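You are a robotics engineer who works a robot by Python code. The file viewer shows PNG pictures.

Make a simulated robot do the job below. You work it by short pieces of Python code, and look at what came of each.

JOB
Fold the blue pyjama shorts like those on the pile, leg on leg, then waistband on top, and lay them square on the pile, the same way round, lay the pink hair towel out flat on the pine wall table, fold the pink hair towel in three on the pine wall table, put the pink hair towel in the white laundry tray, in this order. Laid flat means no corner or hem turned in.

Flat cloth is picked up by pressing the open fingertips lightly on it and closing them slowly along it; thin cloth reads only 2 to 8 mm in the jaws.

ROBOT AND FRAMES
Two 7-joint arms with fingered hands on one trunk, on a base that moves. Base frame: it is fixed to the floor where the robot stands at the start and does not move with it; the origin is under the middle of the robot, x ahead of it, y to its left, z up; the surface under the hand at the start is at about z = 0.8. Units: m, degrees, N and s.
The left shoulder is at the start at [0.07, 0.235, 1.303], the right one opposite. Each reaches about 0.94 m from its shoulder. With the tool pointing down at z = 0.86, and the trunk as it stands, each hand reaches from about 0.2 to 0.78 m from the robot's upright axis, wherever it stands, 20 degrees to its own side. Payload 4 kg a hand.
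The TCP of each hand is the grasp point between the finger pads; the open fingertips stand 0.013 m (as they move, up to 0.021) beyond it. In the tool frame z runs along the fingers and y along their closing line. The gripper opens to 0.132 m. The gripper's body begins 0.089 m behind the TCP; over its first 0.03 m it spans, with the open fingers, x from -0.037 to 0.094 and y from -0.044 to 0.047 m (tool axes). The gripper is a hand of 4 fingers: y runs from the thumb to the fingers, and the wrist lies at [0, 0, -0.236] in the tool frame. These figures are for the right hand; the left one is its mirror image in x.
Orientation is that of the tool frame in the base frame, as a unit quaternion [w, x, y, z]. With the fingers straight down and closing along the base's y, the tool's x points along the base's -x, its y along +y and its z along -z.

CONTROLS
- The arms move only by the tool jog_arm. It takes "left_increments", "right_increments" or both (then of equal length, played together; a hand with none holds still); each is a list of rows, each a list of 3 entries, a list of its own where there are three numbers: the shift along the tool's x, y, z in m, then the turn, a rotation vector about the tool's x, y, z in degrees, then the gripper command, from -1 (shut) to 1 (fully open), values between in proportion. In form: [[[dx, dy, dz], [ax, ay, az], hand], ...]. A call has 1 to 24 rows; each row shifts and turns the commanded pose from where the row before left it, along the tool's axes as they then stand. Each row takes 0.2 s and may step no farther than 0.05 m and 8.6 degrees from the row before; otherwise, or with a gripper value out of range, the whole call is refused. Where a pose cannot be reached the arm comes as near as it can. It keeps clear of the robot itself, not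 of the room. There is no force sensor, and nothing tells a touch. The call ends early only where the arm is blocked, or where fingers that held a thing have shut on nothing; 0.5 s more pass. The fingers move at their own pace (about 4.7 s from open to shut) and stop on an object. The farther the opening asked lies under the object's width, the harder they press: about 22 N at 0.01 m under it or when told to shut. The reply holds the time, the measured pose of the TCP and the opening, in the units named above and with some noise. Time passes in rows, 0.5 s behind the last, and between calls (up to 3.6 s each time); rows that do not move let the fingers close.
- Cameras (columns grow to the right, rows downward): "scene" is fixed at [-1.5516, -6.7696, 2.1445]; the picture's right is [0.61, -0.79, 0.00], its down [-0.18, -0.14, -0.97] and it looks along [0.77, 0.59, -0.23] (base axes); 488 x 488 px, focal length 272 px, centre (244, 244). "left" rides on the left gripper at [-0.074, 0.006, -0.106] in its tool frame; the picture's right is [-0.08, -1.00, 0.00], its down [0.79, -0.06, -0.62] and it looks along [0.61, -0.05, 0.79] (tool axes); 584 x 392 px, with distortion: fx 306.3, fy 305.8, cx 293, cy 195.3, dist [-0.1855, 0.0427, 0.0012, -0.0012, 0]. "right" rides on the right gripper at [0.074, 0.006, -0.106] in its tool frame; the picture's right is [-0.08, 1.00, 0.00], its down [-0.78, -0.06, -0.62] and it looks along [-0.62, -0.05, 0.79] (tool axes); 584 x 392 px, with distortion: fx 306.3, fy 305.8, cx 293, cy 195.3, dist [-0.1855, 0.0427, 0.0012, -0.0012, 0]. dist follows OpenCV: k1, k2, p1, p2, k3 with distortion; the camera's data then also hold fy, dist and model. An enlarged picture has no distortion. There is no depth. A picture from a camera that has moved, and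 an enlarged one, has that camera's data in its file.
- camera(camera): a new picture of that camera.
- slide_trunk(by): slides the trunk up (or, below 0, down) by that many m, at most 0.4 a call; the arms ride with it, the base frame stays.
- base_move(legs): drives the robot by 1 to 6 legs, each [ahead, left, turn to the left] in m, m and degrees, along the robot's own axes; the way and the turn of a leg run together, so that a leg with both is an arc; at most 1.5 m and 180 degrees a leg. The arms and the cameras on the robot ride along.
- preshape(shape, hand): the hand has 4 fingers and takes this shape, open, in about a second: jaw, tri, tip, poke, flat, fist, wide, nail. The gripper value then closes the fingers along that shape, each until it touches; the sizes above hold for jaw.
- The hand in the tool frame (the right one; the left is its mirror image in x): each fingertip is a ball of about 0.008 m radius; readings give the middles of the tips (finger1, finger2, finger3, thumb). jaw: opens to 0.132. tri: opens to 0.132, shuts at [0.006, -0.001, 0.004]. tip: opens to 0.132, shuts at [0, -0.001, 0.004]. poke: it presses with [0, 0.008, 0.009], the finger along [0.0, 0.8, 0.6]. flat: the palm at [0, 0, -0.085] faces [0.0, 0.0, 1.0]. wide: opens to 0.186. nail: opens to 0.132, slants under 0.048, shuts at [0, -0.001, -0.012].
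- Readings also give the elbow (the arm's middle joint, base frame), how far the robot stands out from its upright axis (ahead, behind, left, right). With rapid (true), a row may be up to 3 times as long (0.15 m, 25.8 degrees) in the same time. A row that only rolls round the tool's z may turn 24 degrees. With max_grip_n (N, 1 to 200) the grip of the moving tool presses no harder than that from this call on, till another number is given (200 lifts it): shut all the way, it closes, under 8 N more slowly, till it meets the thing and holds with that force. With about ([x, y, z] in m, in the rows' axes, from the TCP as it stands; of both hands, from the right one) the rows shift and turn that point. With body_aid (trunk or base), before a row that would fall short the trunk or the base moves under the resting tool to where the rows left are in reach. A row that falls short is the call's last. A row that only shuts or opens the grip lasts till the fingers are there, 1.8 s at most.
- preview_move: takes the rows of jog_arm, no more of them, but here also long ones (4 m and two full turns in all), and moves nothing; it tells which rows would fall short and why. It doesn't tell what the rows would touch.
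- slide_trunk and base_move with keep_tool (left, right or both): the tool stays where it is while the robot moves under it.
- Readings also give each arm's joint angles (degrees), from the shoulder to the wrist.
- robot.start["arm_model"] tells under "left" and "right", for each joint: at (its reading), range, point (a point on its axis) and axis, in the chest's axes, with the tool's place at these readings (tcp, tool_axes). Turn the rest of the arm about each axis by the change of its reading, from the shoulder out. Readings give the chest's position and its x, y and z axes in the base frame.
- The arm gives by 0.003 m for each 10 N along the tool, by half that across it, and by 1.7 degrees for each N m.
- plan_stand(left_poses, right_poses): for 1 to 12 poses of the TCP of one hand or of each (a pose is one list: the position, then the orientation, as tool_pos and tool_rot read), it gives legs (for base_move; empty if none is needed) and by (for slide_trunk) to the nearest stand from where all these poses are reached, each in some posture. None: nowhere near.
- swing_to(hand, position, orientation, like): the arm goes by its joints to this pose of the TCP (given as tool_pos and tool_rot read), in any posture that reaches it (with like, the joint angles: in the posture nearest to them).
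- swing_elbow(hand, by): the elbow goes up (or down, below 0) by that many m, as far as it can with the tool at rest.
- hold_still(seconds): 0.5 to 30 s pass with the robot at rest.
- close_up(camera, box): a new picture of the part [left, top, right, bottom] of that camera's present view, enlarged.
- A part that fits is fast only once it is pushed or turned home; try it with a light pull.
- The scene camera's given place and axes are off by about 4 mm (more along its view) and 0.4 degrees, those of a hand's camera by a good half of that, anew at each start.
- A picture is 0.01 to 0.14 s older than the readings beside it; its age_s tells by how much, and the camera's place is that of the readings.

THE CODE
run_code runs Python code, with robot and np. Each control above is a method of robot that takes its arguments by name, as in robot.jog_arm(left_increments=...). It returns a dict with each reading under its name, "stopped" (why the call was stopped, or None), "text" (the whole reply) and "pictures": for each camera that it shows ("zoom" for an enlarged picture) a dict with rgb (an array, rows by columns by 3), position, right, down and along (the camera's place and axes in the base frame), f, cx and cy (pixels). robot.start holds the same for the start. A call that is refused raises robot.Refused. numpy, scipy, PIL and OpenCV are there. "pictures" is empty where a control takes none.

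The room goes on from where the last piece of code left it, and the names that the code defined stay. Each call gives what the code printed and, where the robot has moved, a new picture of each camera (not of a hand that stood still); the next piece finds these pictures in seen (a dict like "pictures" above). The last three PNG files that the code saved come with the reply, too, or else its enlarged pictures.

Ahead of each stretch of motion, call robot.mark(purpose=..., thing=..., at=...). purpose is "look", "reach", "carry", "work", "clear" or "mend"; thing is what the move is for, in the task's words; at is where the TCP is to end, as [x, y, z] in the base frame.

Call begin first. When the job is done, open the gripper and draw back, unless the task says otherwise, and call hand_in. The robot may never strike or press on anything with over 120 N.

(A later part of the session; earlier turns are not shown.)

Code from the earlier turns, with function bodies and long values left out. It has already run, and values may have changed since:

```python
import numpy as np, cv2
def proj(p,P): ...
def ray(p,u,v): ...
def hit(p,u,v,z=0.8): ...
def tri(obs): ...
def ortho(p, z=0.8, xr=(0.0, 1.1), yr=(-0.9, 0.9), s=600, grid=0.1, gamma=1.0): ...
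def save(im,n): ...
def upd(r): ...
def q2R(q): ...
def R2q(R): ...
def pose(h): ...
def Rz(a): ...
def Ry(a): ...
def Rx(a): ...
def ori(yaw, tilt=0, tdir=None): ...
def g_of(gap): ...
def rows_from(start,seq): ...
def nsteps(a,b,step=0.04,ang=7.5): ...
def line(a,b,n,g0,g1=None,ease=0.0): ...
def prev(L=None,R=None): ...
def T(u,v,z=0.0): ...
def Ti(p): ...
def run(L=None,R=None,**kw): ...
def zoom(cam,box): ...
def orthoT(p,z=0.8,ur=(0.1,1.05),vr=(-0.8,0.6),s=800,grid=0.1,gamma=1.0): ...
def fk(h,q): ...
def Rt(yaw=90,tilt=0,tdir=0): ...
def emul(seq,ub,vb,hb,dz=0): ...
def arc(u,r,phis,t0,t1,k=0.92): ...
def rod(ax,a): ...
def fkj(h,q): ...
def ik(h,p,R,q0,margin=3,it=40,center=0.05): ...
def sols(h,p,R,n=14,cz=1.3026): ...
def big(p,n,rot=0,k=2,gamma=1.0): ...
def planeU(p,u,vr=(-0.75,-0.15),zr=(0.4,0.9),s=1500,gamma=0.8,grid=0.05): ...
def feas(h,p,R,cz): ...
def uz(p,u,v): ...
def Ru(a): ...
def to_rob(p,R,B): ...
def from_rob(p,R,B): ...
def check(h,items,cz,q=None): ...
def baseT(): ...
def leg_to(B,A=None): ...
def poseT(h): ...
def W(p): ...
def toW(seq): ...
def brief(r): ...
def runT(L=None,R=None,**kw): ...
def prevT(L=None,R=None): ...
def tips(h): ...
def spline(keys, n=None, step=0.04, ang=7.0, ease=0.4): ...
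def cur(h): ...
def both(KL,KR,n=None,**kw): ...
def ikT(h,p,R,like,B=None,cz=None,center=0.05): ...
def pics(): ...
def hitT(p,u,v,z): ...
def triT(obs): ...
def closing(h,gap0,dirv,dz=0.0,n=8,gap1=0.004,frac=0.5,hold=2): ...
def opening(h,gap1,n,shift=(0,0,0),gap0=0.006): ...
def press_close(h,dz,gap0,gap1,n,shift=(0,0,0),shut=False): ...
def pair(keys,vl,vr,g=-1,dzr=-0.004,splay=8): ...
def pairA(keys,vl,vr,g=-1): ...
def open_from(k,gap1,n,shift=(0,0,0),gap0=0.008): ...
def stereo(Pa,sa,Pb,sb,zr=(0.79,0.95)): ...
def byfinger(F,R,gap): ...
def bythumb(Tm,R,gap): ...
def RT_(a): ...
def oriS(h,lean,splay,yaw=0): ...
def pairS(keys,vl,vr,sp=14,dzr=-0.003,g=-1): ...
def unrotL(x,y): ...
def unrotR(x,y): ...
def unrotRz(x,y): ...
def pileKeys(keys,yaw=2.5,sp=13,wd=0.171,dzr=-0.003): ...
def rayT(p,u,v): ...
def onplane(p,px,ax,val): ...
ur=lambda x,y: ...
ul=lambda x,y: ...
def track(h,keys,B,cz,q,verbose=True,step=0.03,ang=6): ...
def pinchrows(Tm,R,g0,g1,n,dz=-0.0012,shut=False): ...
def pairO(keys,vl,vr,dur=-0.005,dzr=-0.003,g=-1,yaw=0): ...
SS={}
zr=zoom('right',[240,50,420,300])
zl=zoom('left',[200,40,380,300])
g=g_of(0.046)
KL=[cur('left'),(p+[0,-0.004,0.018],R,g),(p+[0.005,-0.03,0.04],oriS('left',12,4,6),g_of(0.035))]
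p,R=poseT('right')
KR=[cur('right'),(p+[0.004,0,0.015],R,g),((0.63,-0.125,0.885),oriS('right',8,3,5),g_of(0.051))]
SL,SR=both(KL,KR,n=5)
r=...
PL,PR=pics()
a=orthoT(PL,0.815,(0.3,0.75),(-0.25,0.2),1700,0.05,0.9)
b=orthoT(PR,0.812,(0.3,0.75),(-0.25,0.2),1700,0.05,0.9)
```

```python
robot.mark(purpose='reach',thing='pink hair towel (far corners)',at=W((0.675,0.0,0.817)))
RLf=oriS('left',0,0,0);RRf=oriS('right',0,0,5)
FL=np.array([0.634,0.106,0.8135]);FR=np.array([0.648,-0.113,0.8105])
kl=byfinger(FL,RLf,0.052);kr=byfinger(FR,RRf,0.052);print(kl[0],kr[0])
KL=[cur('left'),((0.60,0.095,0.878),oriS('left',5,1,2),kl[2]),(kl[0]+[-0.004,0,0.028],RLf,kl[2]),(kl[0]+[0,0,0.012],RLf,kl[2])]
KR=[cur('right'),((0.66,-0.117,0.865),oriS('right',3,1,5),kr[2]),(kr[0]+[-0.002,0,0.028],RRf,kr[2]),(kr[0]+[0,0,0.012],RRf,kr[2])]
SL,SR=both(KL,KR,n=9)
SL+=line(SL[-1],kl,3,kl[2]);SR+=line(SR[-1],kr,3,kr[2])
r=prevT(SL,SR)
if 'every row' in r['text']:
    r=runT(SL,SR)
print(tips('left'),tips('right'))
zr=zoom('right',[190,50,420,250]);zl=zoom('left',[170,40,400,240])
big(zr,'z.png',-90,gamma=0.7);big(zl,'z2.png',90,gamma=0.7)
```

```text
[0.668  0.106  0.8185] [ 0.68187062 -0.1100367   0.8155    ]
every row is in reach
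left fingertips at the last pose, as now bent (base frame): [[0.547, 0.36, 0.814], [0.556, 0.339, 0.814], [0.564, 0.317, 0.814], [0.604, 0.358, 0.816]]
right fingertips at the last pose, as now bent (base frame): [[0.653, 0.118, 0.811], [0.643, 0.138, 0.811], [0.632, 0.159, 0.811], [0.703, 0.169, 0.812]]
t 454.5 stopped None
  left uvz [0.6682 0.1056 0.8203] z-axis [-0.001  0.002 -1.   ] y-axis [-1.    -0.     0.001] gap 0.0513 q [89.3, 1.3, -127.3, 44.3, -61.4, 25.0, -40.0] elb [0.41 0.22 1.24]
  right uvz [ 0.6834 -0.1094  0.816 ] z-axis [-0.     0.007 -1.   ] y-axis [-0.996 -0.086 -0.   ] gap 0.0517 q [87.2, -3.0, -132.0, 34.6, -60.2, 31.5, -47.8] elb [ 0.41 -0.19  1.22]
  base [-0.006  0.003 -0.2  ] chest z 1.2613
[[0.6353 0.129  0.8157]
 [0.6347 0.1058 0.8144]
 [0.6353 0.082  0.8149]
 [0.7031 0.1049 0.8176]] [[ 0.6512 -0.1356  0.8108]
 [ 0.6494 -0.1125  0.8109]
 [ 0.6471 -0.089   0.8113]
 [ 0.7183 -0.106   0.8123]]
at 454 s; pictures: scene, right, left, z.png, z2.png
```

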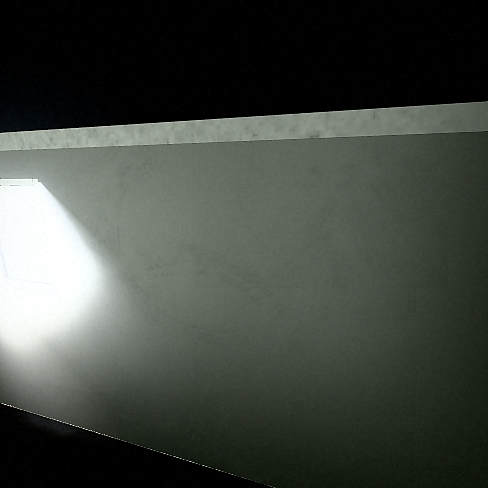

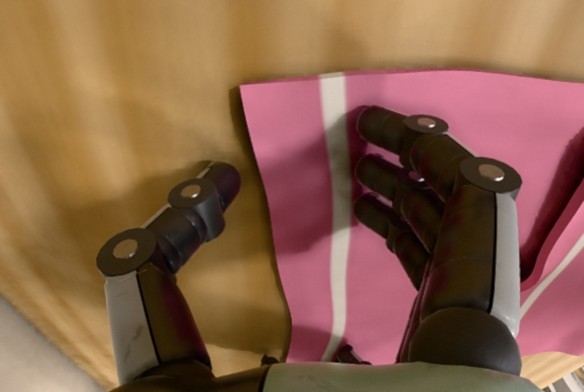

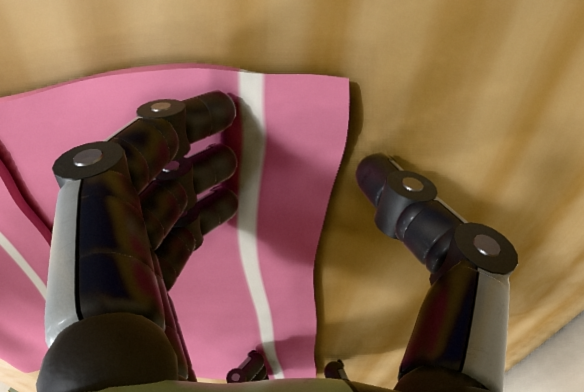

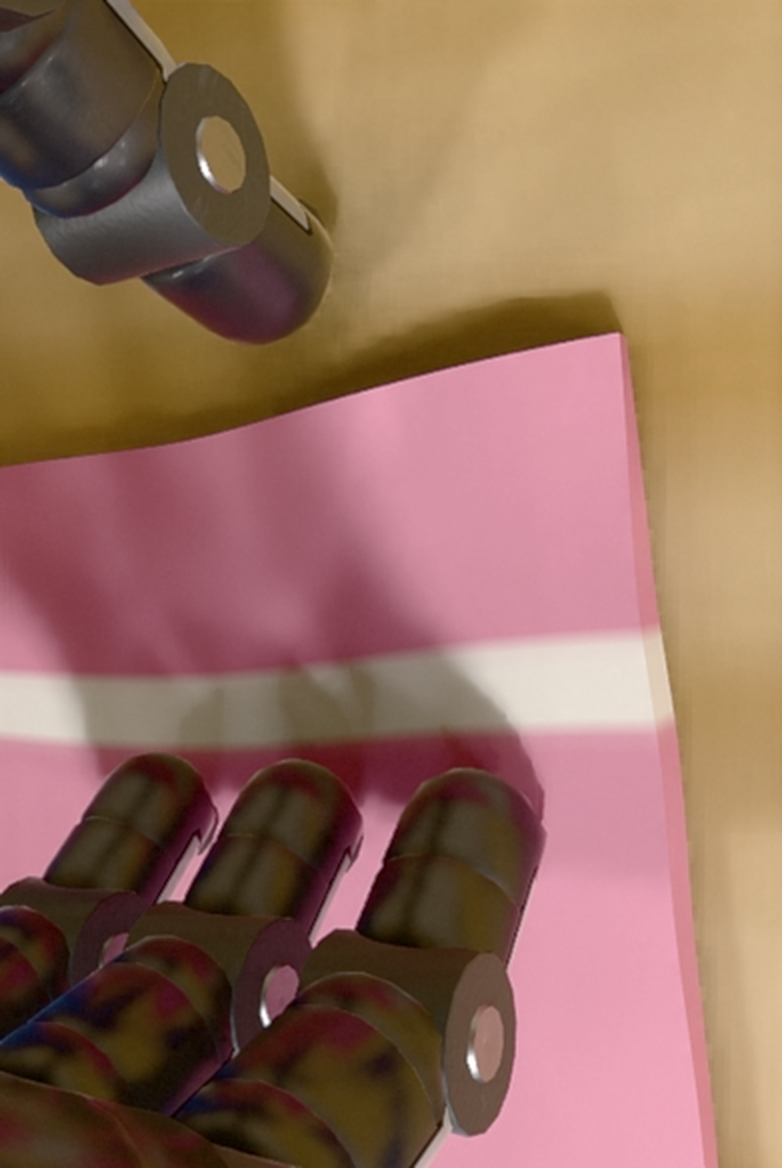

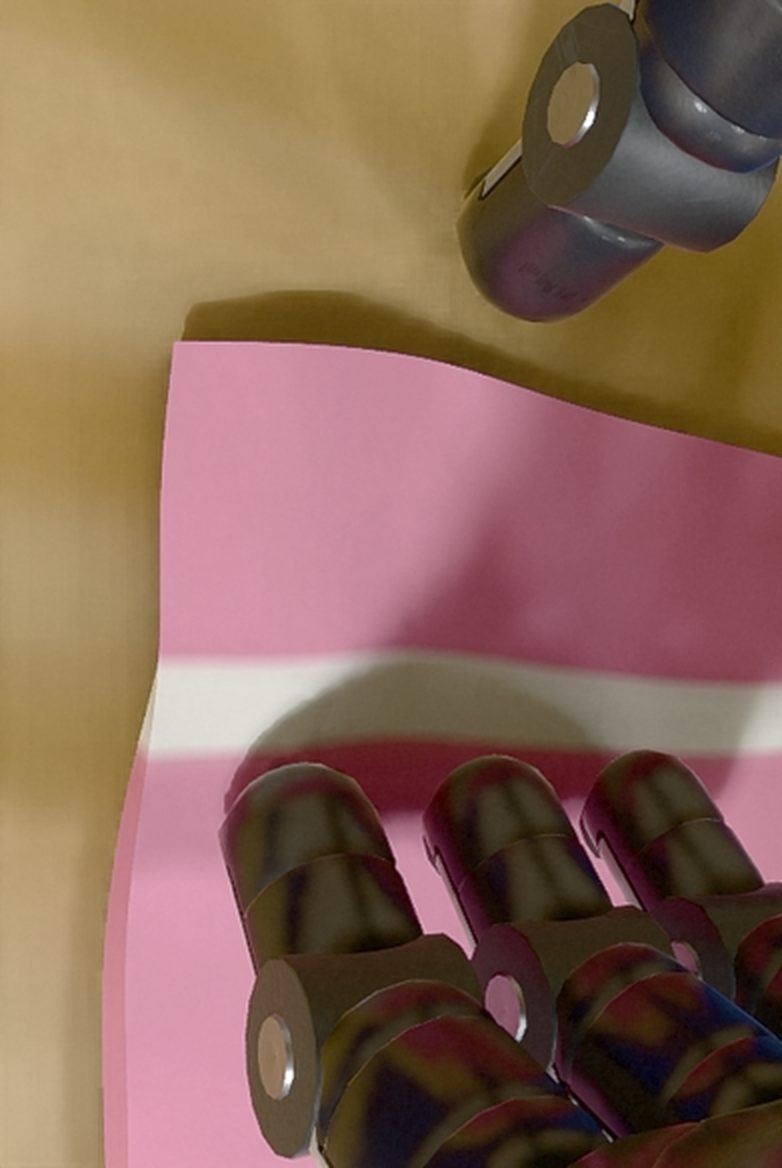

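```python
def pinchrowsF(F,R,g0,g1,n,dz=0.0,shut=False):
    S=[byfinger(np.asarray(F)+[0,0,dz],R,g0+(g1-g0)*i/n) for i in range(1,n+1)]
    if shut: S[-1]=(S[-1][0],R,-1.0);S+=[S[-1]]
    return S
RLf=oriS('left',-1.5,0,0);RRf=oriS('right',-1.5,0,5)
SL=pinchrowsF(FL,RLf,0.052,0.022,7,dz=0.0);SR=pinchrowsF(FR,RRf,0.052,0.022,7,dz=-0.0012)
r=prevT(SL,SR)
if 'every row' in r['text']:
    r=runT(SL,SR)
print(tips('left'),tips('right'))
zr=zoom('right',[190,50,420,250]);zl=zoom('left',[170,40,400,240])
big(zr,'z.png',-90,gamma=0.7);big(zl,'z2.png',90,gamma=0.7)
```

```text
every row is in reach
left fingertips at the last pose, as now bent (base frame): [[0.526, 0.352, 0.812], [0.535, 0.33, 0.812], [0.543, 0.309, 0.812], [0.598, 0.356, 0.813]]
right fingertips at the last pose, as now bent (base frame): [[0.638, 0.109, 0.81], [0.628, 0.13, 0.81], [0.617, 0.15, 0.81], [0.689, 0.161, 0.809]]
t 456.4 stopped None
  left uvz [0.6527 0.1057 0.8184] z-axis [-0.024  0.003 -1.   ] y-axis [-1.     0.002  0.024] gap 0.0236 q [89.7, 2.8, -126.0, 48.2, -62.4, 23.7, -38.9] elb [0.42 0.23 1.24]
  right uvz [ 0.666  -0.1114  0.8145] z-axis [-0.026 -0.009 -1.   ] y-axis [-0.996 -0.087  0.026] gap 0.0243 q [88.1, -0.9, -129.6, 39.9, -62.0, 28.5, -47.0] elb [ 0.41 -0.21  1.23]
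  base [-0.006  0.003 -0.2  ] chest z 1.2611
[[0.6349 0.1294 0.815 ]
 [0.6345 0.106  0.8149]
 [0.6349 0.0822 0.8142]
 [0.6663 0.1052 0.8176]] [[ 0.6497 -0.1359  0.8109]
 [ 0.6481 -0.113   0.8108]
 [ 0.6452 -0.0901  0.8104]
 [ 0.6805 -0.1104  0.8146]]
at 457 s; pictures: scene, right, left, z.png, z2.png
```

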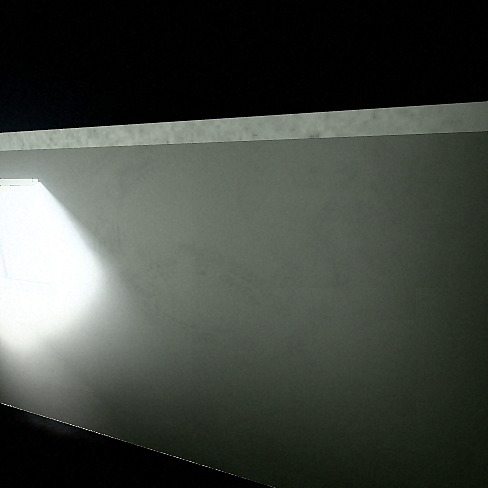

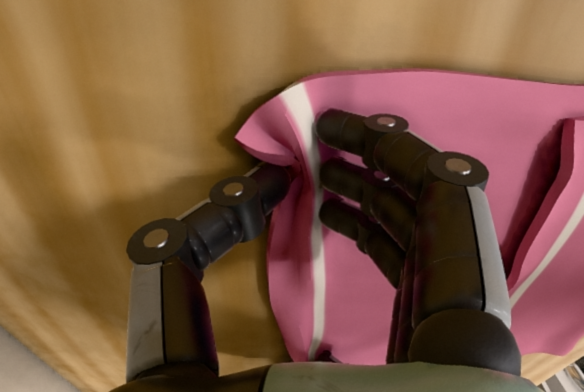

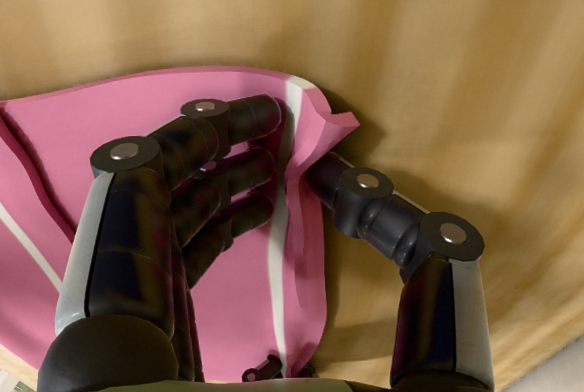

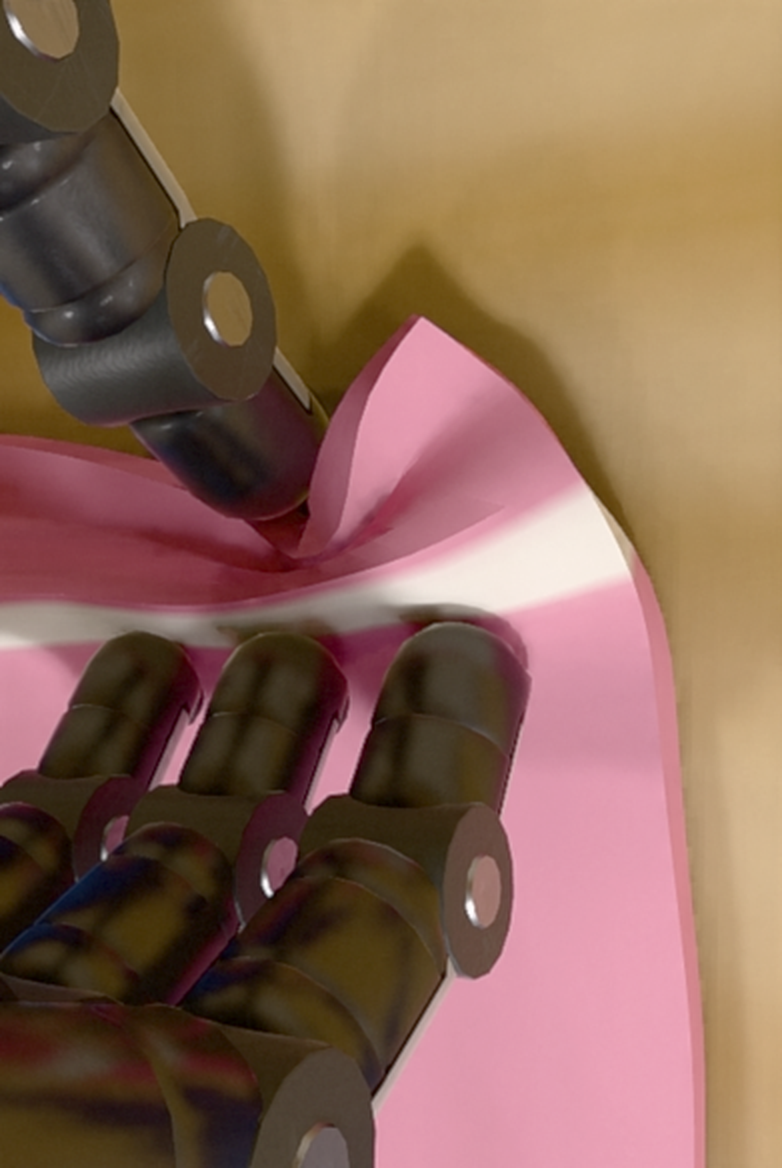

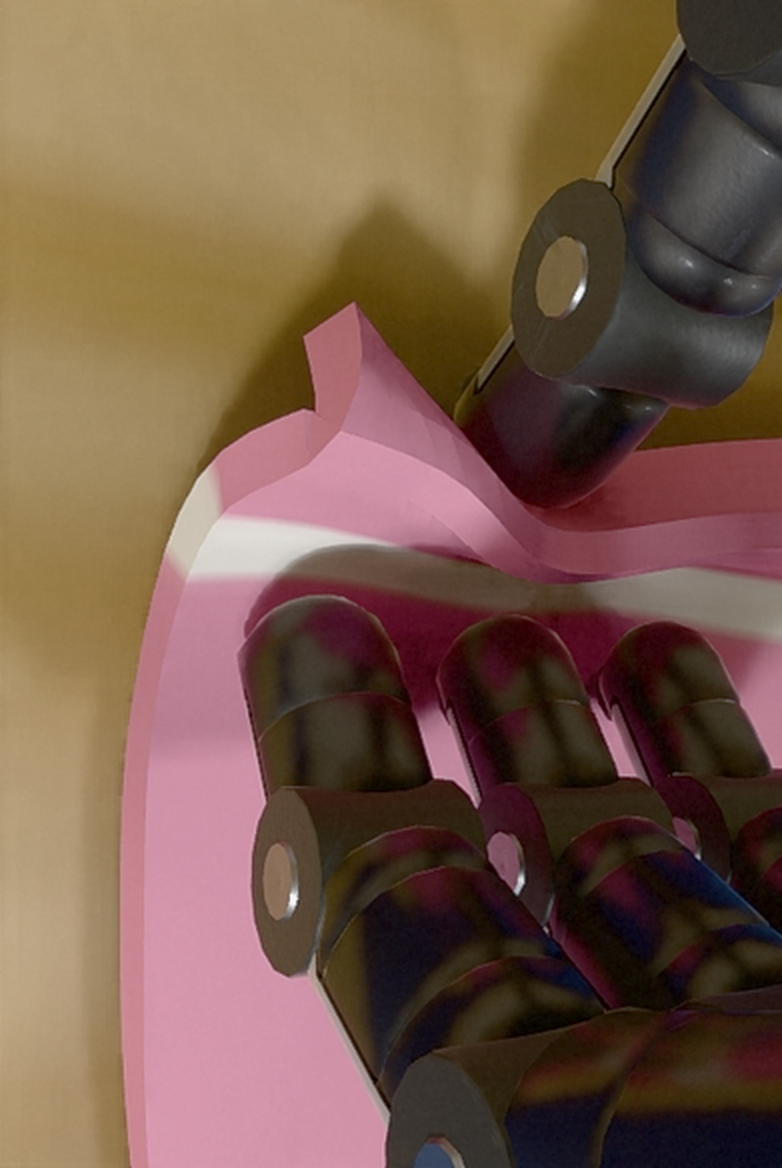

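```python
SL=pinchrowsF(FL,RLf,0.022,0.005,4,dz=0.0005,shut=True);SR=pinchrowsF(FR,RRf,0.022,0.005,4,dz=-0.0007,shut=True)
SL+=[SL[-1]];SR+=[SR[-1]]
r=runT(SL,SR,max_grip_n=10)
print(tips('left'),tips('right'))
zr=zoom('right',[190,50,420,250]);zl=zoom('left',[170,40,400,240])
big(zr,'z.png',-90,gamma=0.7);big(zl,'z2.png',90,gamma=0.7)
```

```text
t 458.3 stopped None
  left uvz [0.6464 0.1059 0.8191] z-axis [-0.021 -0.005 -1.   ] y-axis [-1.     0.004  0.021] gap 0.011 q [90.3, 5.1, -124.5, 52.5, -62.0, 21.4, -37.6] elb [0.41 0.24 1.25]
  right uvz [ 0.6588 -0.1121  0.8148] z-axis [-0.03  0.   -1.  ] y-axis [-0.996 -0.088  0.03 ] gap 0.0106 q [88.9, 1.6, -127.4, 44.5, -62.0, 26.0, -45.9] elb [ 0.41 -0.22  1.24]
  base [-0.006  0.002 -0.2  ] chest z 1.2612
[[0.6368 0.1284 0.8157]
 [0.6339 0.1054 0.8156]
 [0.6357 0.0827 0.8148]
 [0.655  0.1063 0.8176]] [[ 0.6508 -0.1359  0.8112]
 [ 0.6446 -0.113   0.8103]
 [ 0.6452 -0.0901  0.8117]
 [ 0.6672 -0.1117  0.8128]]
at 458 s; pictures: scene, right, left, z.png, z2.png
```

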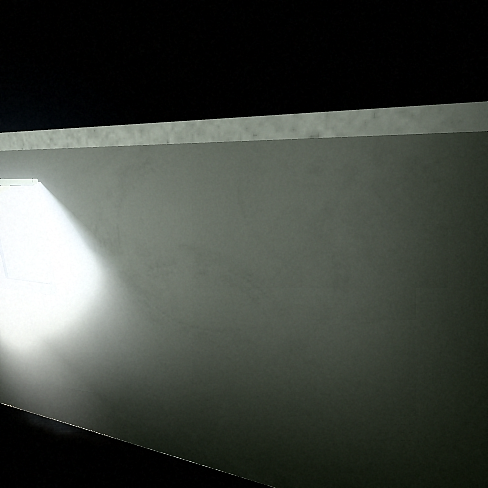

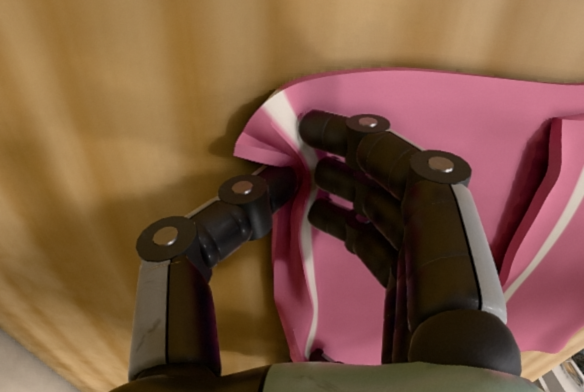

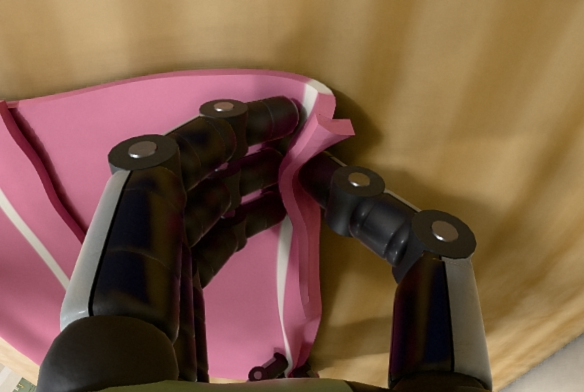

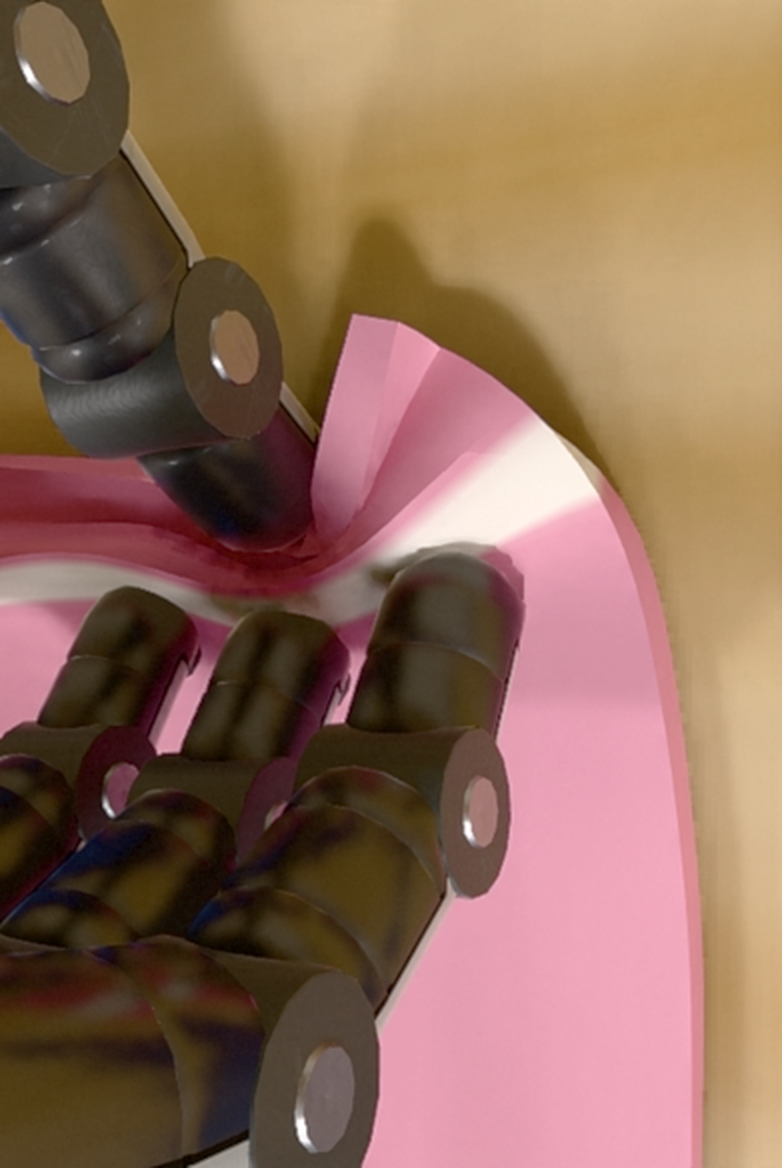

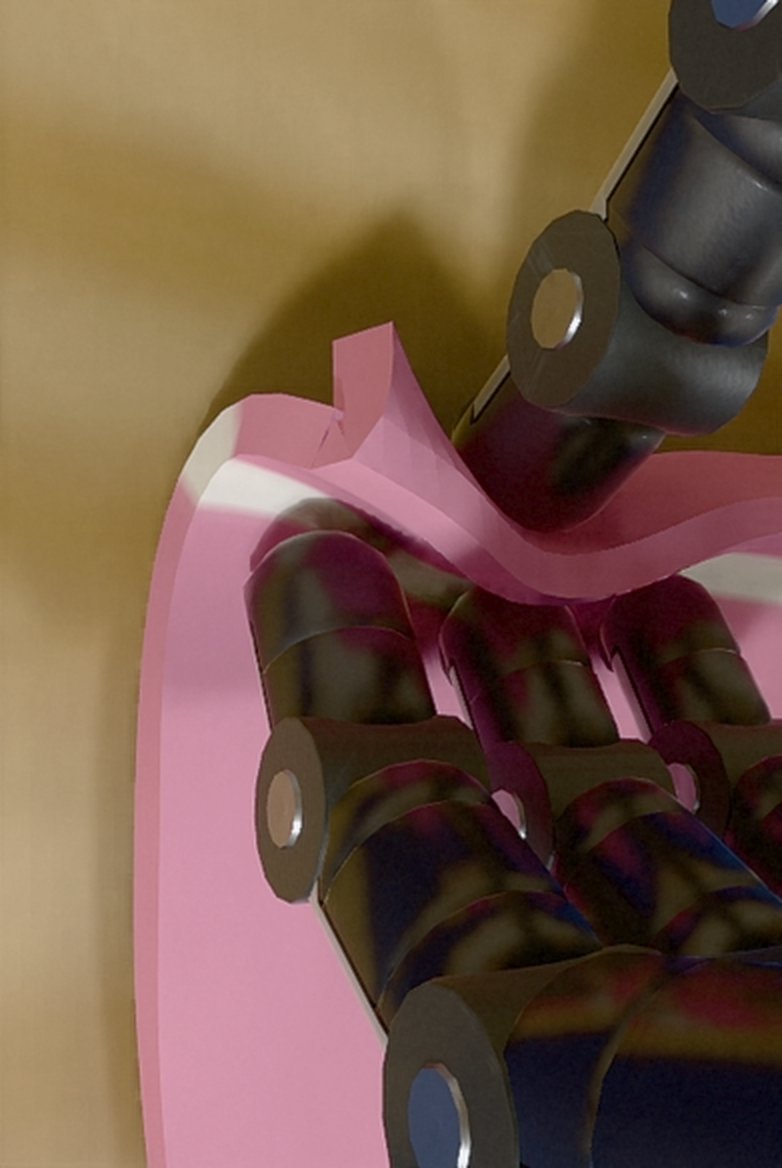

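```python
robot.mark(purpose='work',thing='pink hair towel (second fold)',at=W((0.54,-0.015,0.92)))
KL=[cur('left'),((0.642,0.1055,0.829),oriS('left',-1,0,0),-1),((0.603,0.101,0.866),oriS('left',3,2,2),-1),((0.535,0.093,0.918),oriS('left',10,4,4),-1)]
KR=[cur('right'),((0.655,-0.1125,0.825),oriS('right',-1,0,5),-1),((0.618,-0.116,0.859),oriS('right',3,2,5),-1),((0.552,-0.122,0.907),oriS('right',10,4,5),-1)]
SL,SR=both(KL,KR,n=10)
r=prevT(SL,SR)
if 'every row' in r['text']:
    r=runT(SL,SR)
PL,PR=pics()
big(PR,'r.png',-90,gamma=0.8);big(PL,'l.png',90,gamma=0.8)
a=orthoT(PL,0.813,(0.3,0.75),(-0.25,0.2),1700,0.05,0.9);b=orthoT(PR,0.81,(0.3,0.75),(-0.25,0.2),1700,0.05,0.9)
save(np.hstack([a,b]),'o.png')
```

```text
every row is in reach
left fingertips at the last pose, as now bent (base frame): [[0.443, 0.303, 0.909], [0.45, 0.281, 0.91], [0.462, 0.261, 0.912], [0.468, 0.29, 0.917]]
right fingertips at the last pose, as now bent (base frame): [[0.558, 0.069, 0.898], [0.544, 0.087, 0.898], [0.536, 0.109, 0.901], [0.564, 0.097, 0.906]]
t 461.3 stopped None
  left uvz [0.5346 0.0927 0.9161] z-axis [ 0.175 -0.058 -0.983] y-axis [-0.983 -0.074 -0.17 ] gap 0.004 q [101.5, 26.5, -111.7, 105.7, -66.1, -3.9, -7.6] elb [0.39 0.36 1.31]
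  right uvz [ 0.5502 -0.1226  0.9053] z-axis [ 0.166  0.083 -0.983] y-axis [-0.982 -0.08  -0.173] gap 0.0044 q [101.3, 30.4, -114.2, 103.4, -62.3, -2.6, -23.2] elb [ 0.38 -0.39  1.31]
  base [-0.006  0.003 -0.2  ] chest z 1.2612
at 461 s; pictures: scene, right, left, r.png, l.png, o.png
```

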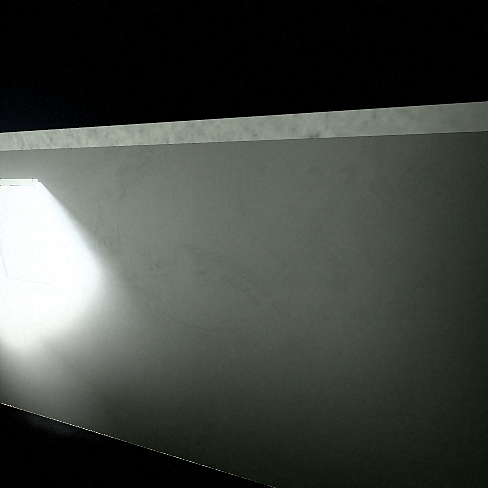

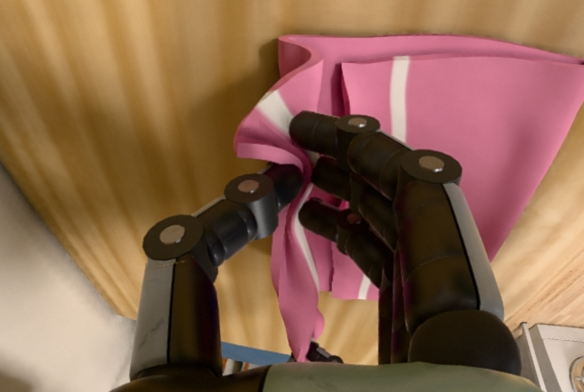

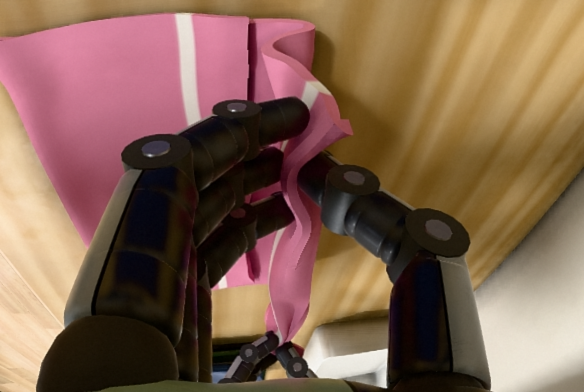

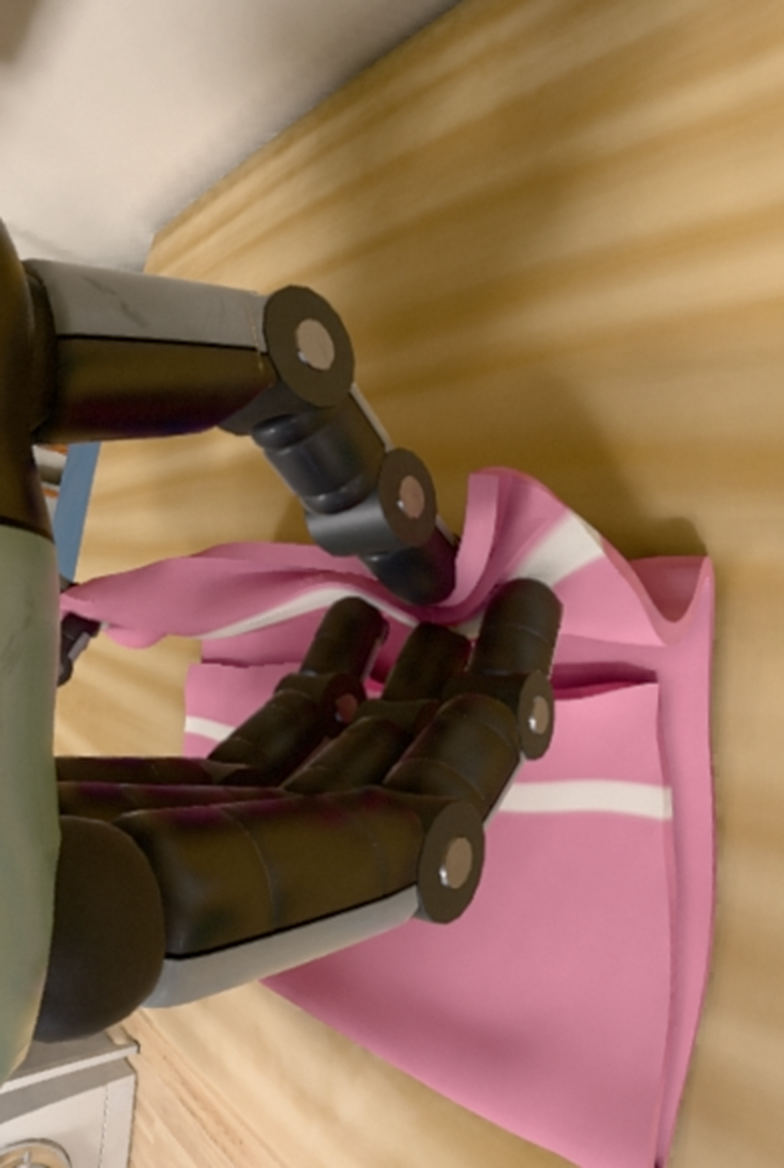

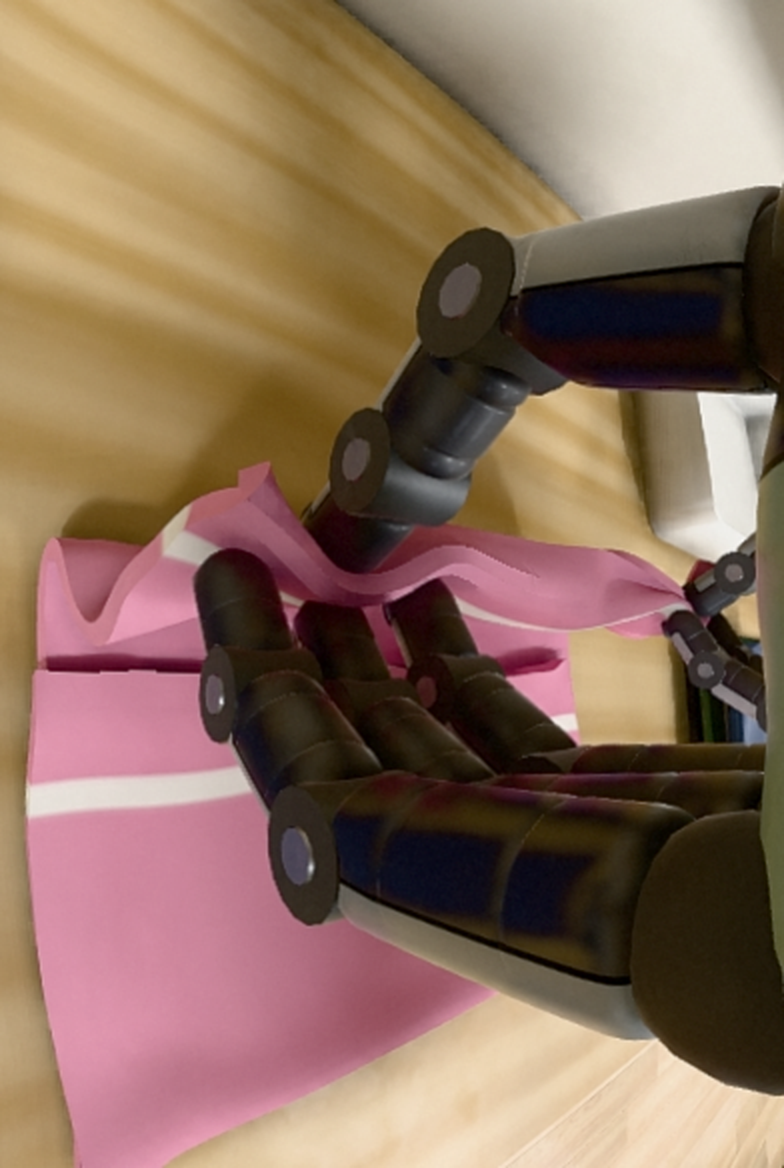

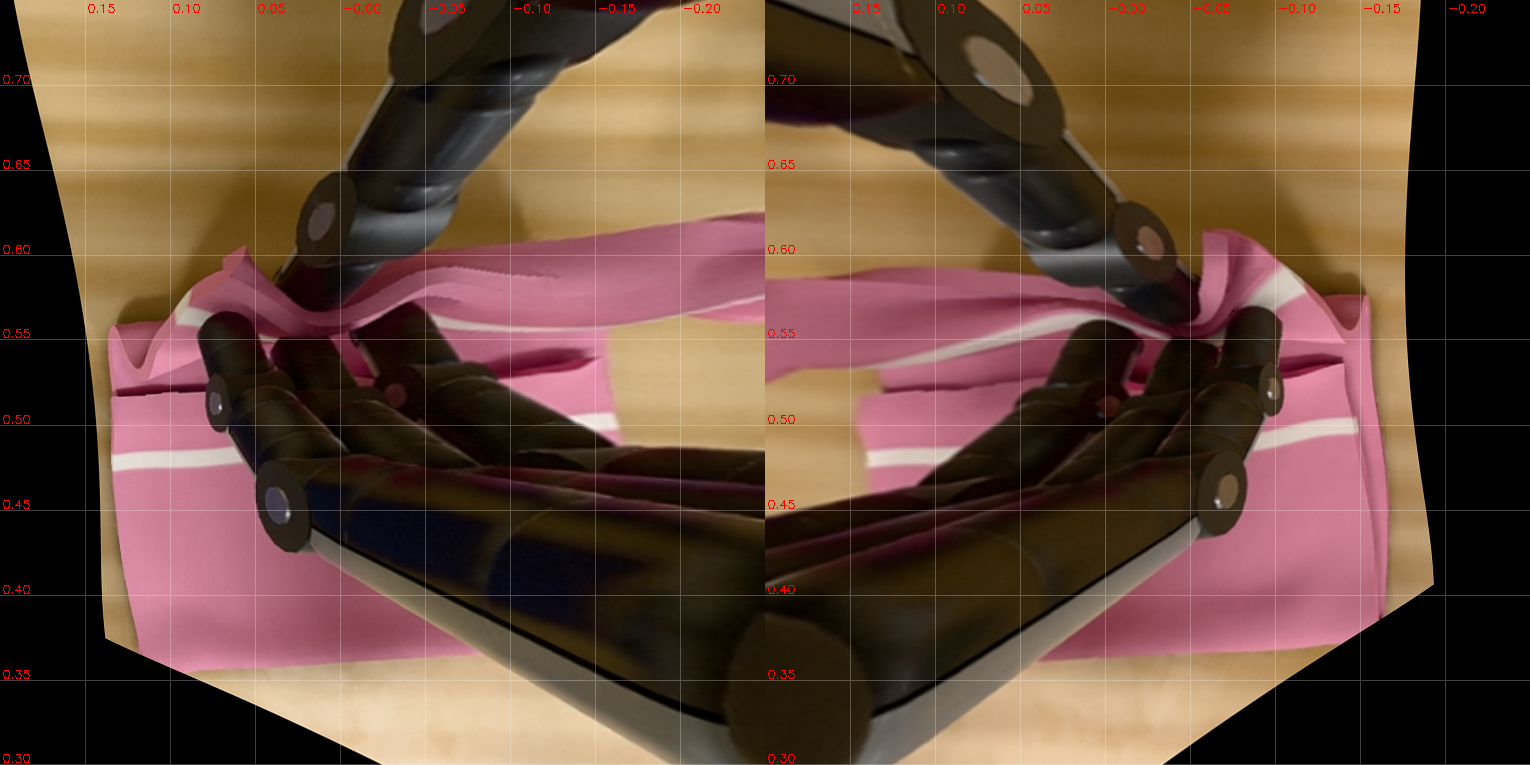

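```python
robot.mark(purpose='work',thing='pink hair towel (second fold)',at=W((0.415,-0.026,0.842)))
KL=[cur('left'),((0.465,0.086,0.888),oriS('left',18,5,4),-1),((0.407,0.081,0.843),oriS('left',27,6,4),-1)]
KR=[cur('right'),((0.486,-0.128,0.882),oriS('right',18,5,4),-1),((0.428,-0.133,0.840),oriS('right',27,6,4),-1)]
SL,SR=both(KL,KR,n=9)
r=prevT(SL,SR)
if 'every row' in r['text']:
    r=runT(SL,SR)
PL,PR=pics()
big(PR,'r.png',-90,gamma=0.8);big(PL,'l.png',90,gamma=0.8)
a=orthoT(PL,0.815,(0.28,0.65),(-0.25,0.2),1700,0.05,0.9);b=orthoT(PR,0.812,(0.28,0.65),(-0.25,0.2),1700,0.05,0.9)
save(np.hstack([a,b]),'o.png')
```

```text
every row is in reach
left fingertips at the last pose, as now bent (base frame): [[0.335, 0.247, 0.835], [0.339, 0.223, 0.833], [0.352, 0.204, 0.84], [0.354, 0.231, 0.845]]
right fingertips at the last pose, as now bent (base frame): [[0.454, 0.016, 0.832], [0.438, 0.033, 0.829], [0.432, 0.056, 0.836], [0.453, 0.04, 0.841]]
t 463.6 stopped None
  left uvz [0.4067 0.0807 0.8432] z-axis [ 0.459 -0.07  -0.886] y-axis [-0.888 -0.061 -0.455] gap 0.0038 q [92.1, 17.5, -122.6, 131.4, -70.6, -46.1, 25.4] elb [0.41 0.31 1.26]
  right uvz [ 0.4283 -0.1336  0.8396] z-axis [ 0.447  0.144 -0.883] y-axis [-0.886 -0.065 -0.459] gap 0.0044 q [90.6, 40.2, -123.2, 132.5, -50.3, -47.0, -16.7] elb [ 0.35 -0.44  1.25]
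  base [-0.006  0.002 -0.2  ] chest z 1.2598
at 464 s; pictures: scene, right, left, r.png, l.png, o.png
```

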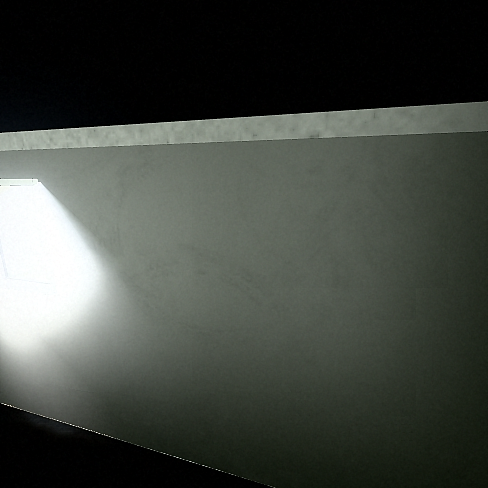

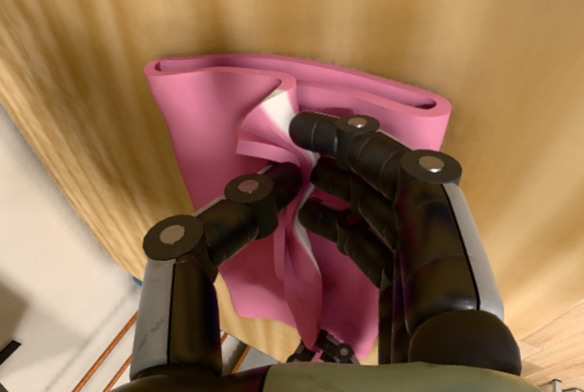

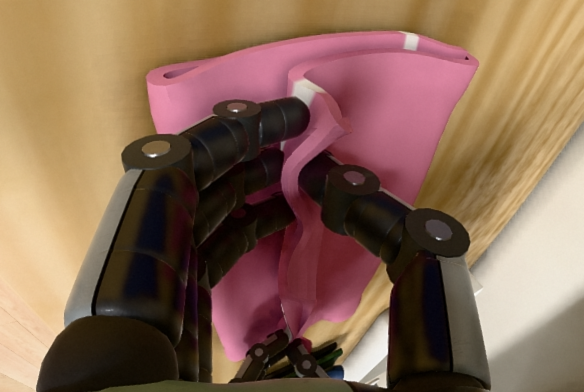

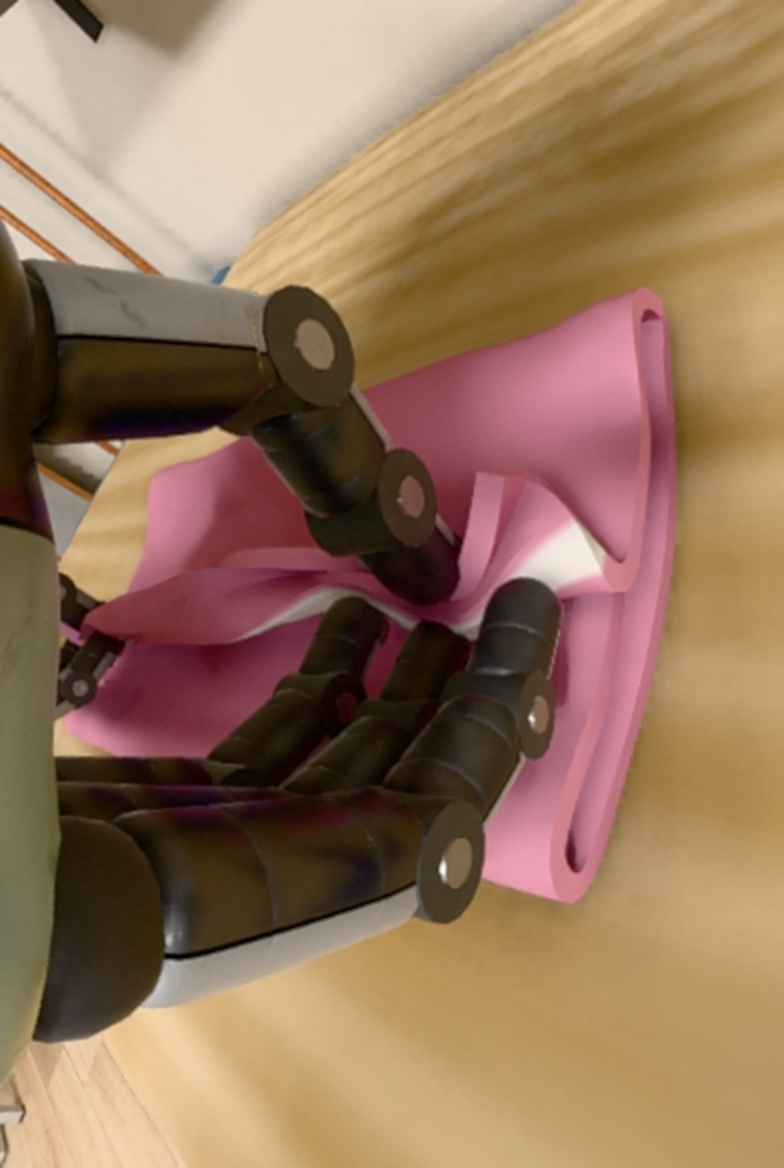

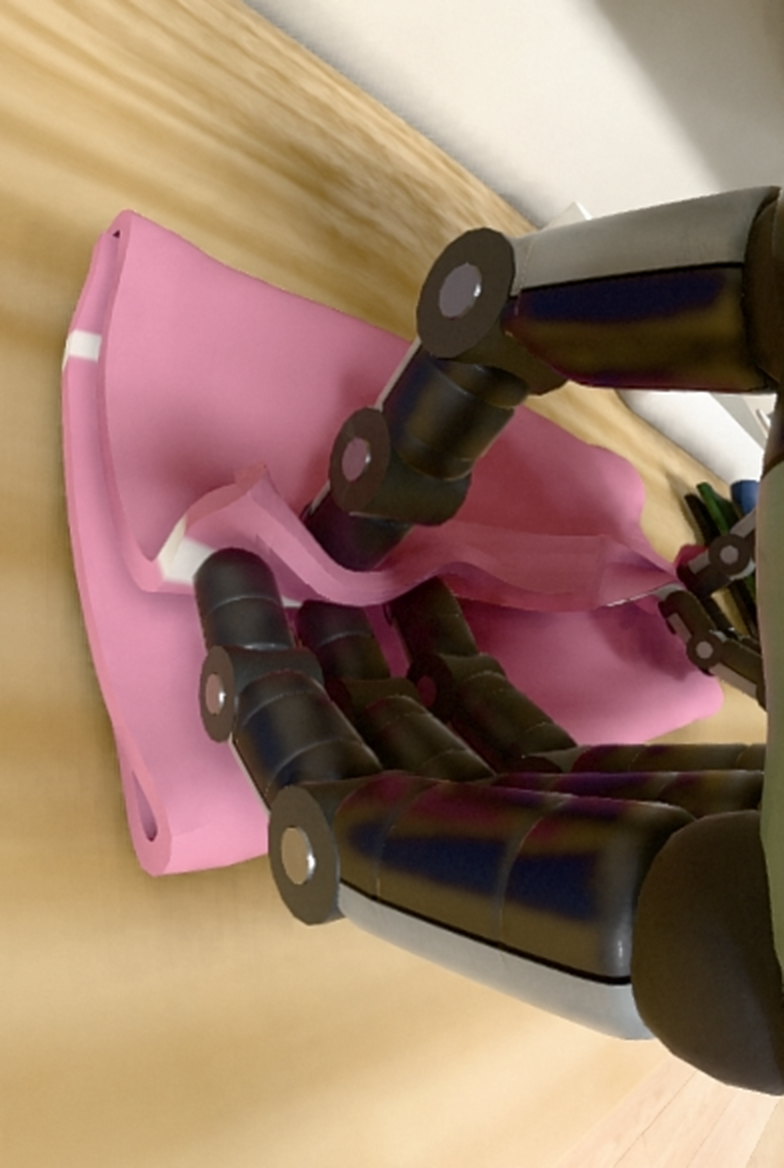

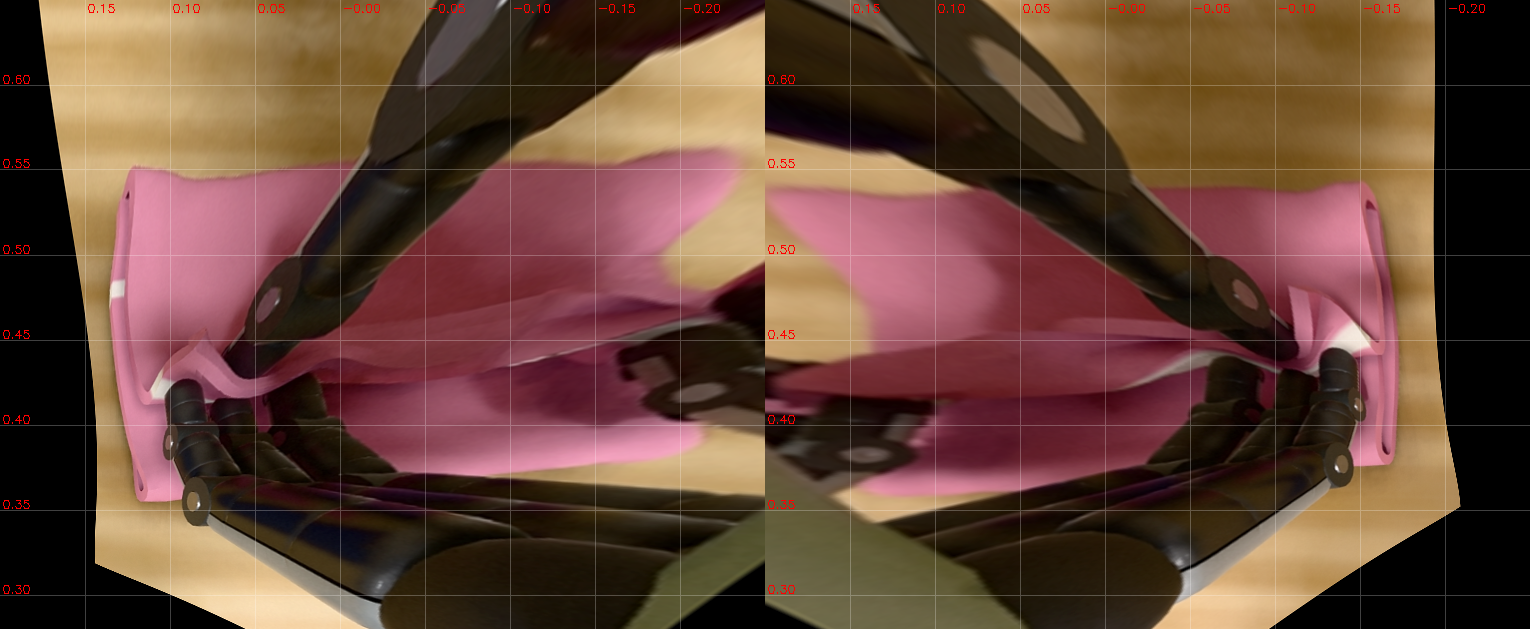

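```python
robot.mark(purpose='clear',thing='pink hair towel',at=W((0.40,-0.026,0.865)))
SS={}
for h,du0 in(('left',-0.008),('right',-0.005)):
    p,R=poseT(h)
    p1=p+[du0,0,0.0];S=[(p1,R,-1)]
    F=p1+R@np.array([0,0.011,0.005])
    for gp,du,dz in [(0.01,0,0),(0.016,-0.002,0),(0.022,-0.006,0.001),(0.028,-0.013,0.003),(0.034,-0.022,0.005),(0.04,-0.031,0.008),(0.046,-0.039,0.012),(0.052,-0.045,0.018)]:
        S.append(byfinger(F+[du,du*0.07,dz],R,gp))
    SS[h]=S;print(h,np.round(F,3),np.round(S[-1][0],3))
r=prevT(SS['left'],SS['right'])
if 'every row' in r['text']:
    r=runT(SS['left'],SS['right'])
PL,PR=pics()
big(PR,'r.png',-90,gamma=0.8);big(PL,'l.png',90,gamma=0.8)
```

```text
left [0.391 0.08  0.834] [0.374 0.079 0.872]
right [ 0.416 -0.134  0.83 ] [ 0.399 -0.135  0.868]
every row is in reach
left fingertips at the last pose, as now bent (base frame): [[0.305, 0.233, 0.864], [0.31, 0.21, 0.862], [0.323, 0.191, 0.869], [0.324, 0.217, 0.873]]
right fingertips at the last pose, as now bent (base frame): [[0.427, 0.003, 0.86], [0.411, 0.021, 0.858], [0.405, 0.043, 0.865], [0.426, 0.028, 0.869]]
t 466.5 stopped None
  left uvz [0.3746 0.0798 0.872 ] z-axis [ 0.459 -0.07  -0.886] y-axis [-0.888 -0.061 -0.455] gap 0.0511 q [99.7, 8.7, -125.7, 138.9, -73.7, -42.8, 42.5] elb [0.41 0.26 1.3 ]
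  right uvz [ 0.398  -0.1347  0.8679] z-axis [ 0.448  0.137 -0.883] y-axis [-0.886 -0.065 -0.46 ] gap 0.0507 q [94.0, 38.1, -122.7, 139.9, -59.7, -48.0, -3.5] elb [ 0.35 -0.43  1.26]
  base [-0.006  0.002 -0.2  ] chest z 1.2608
at 467 s; pictures: scene, right, left, r.png, l.png
```

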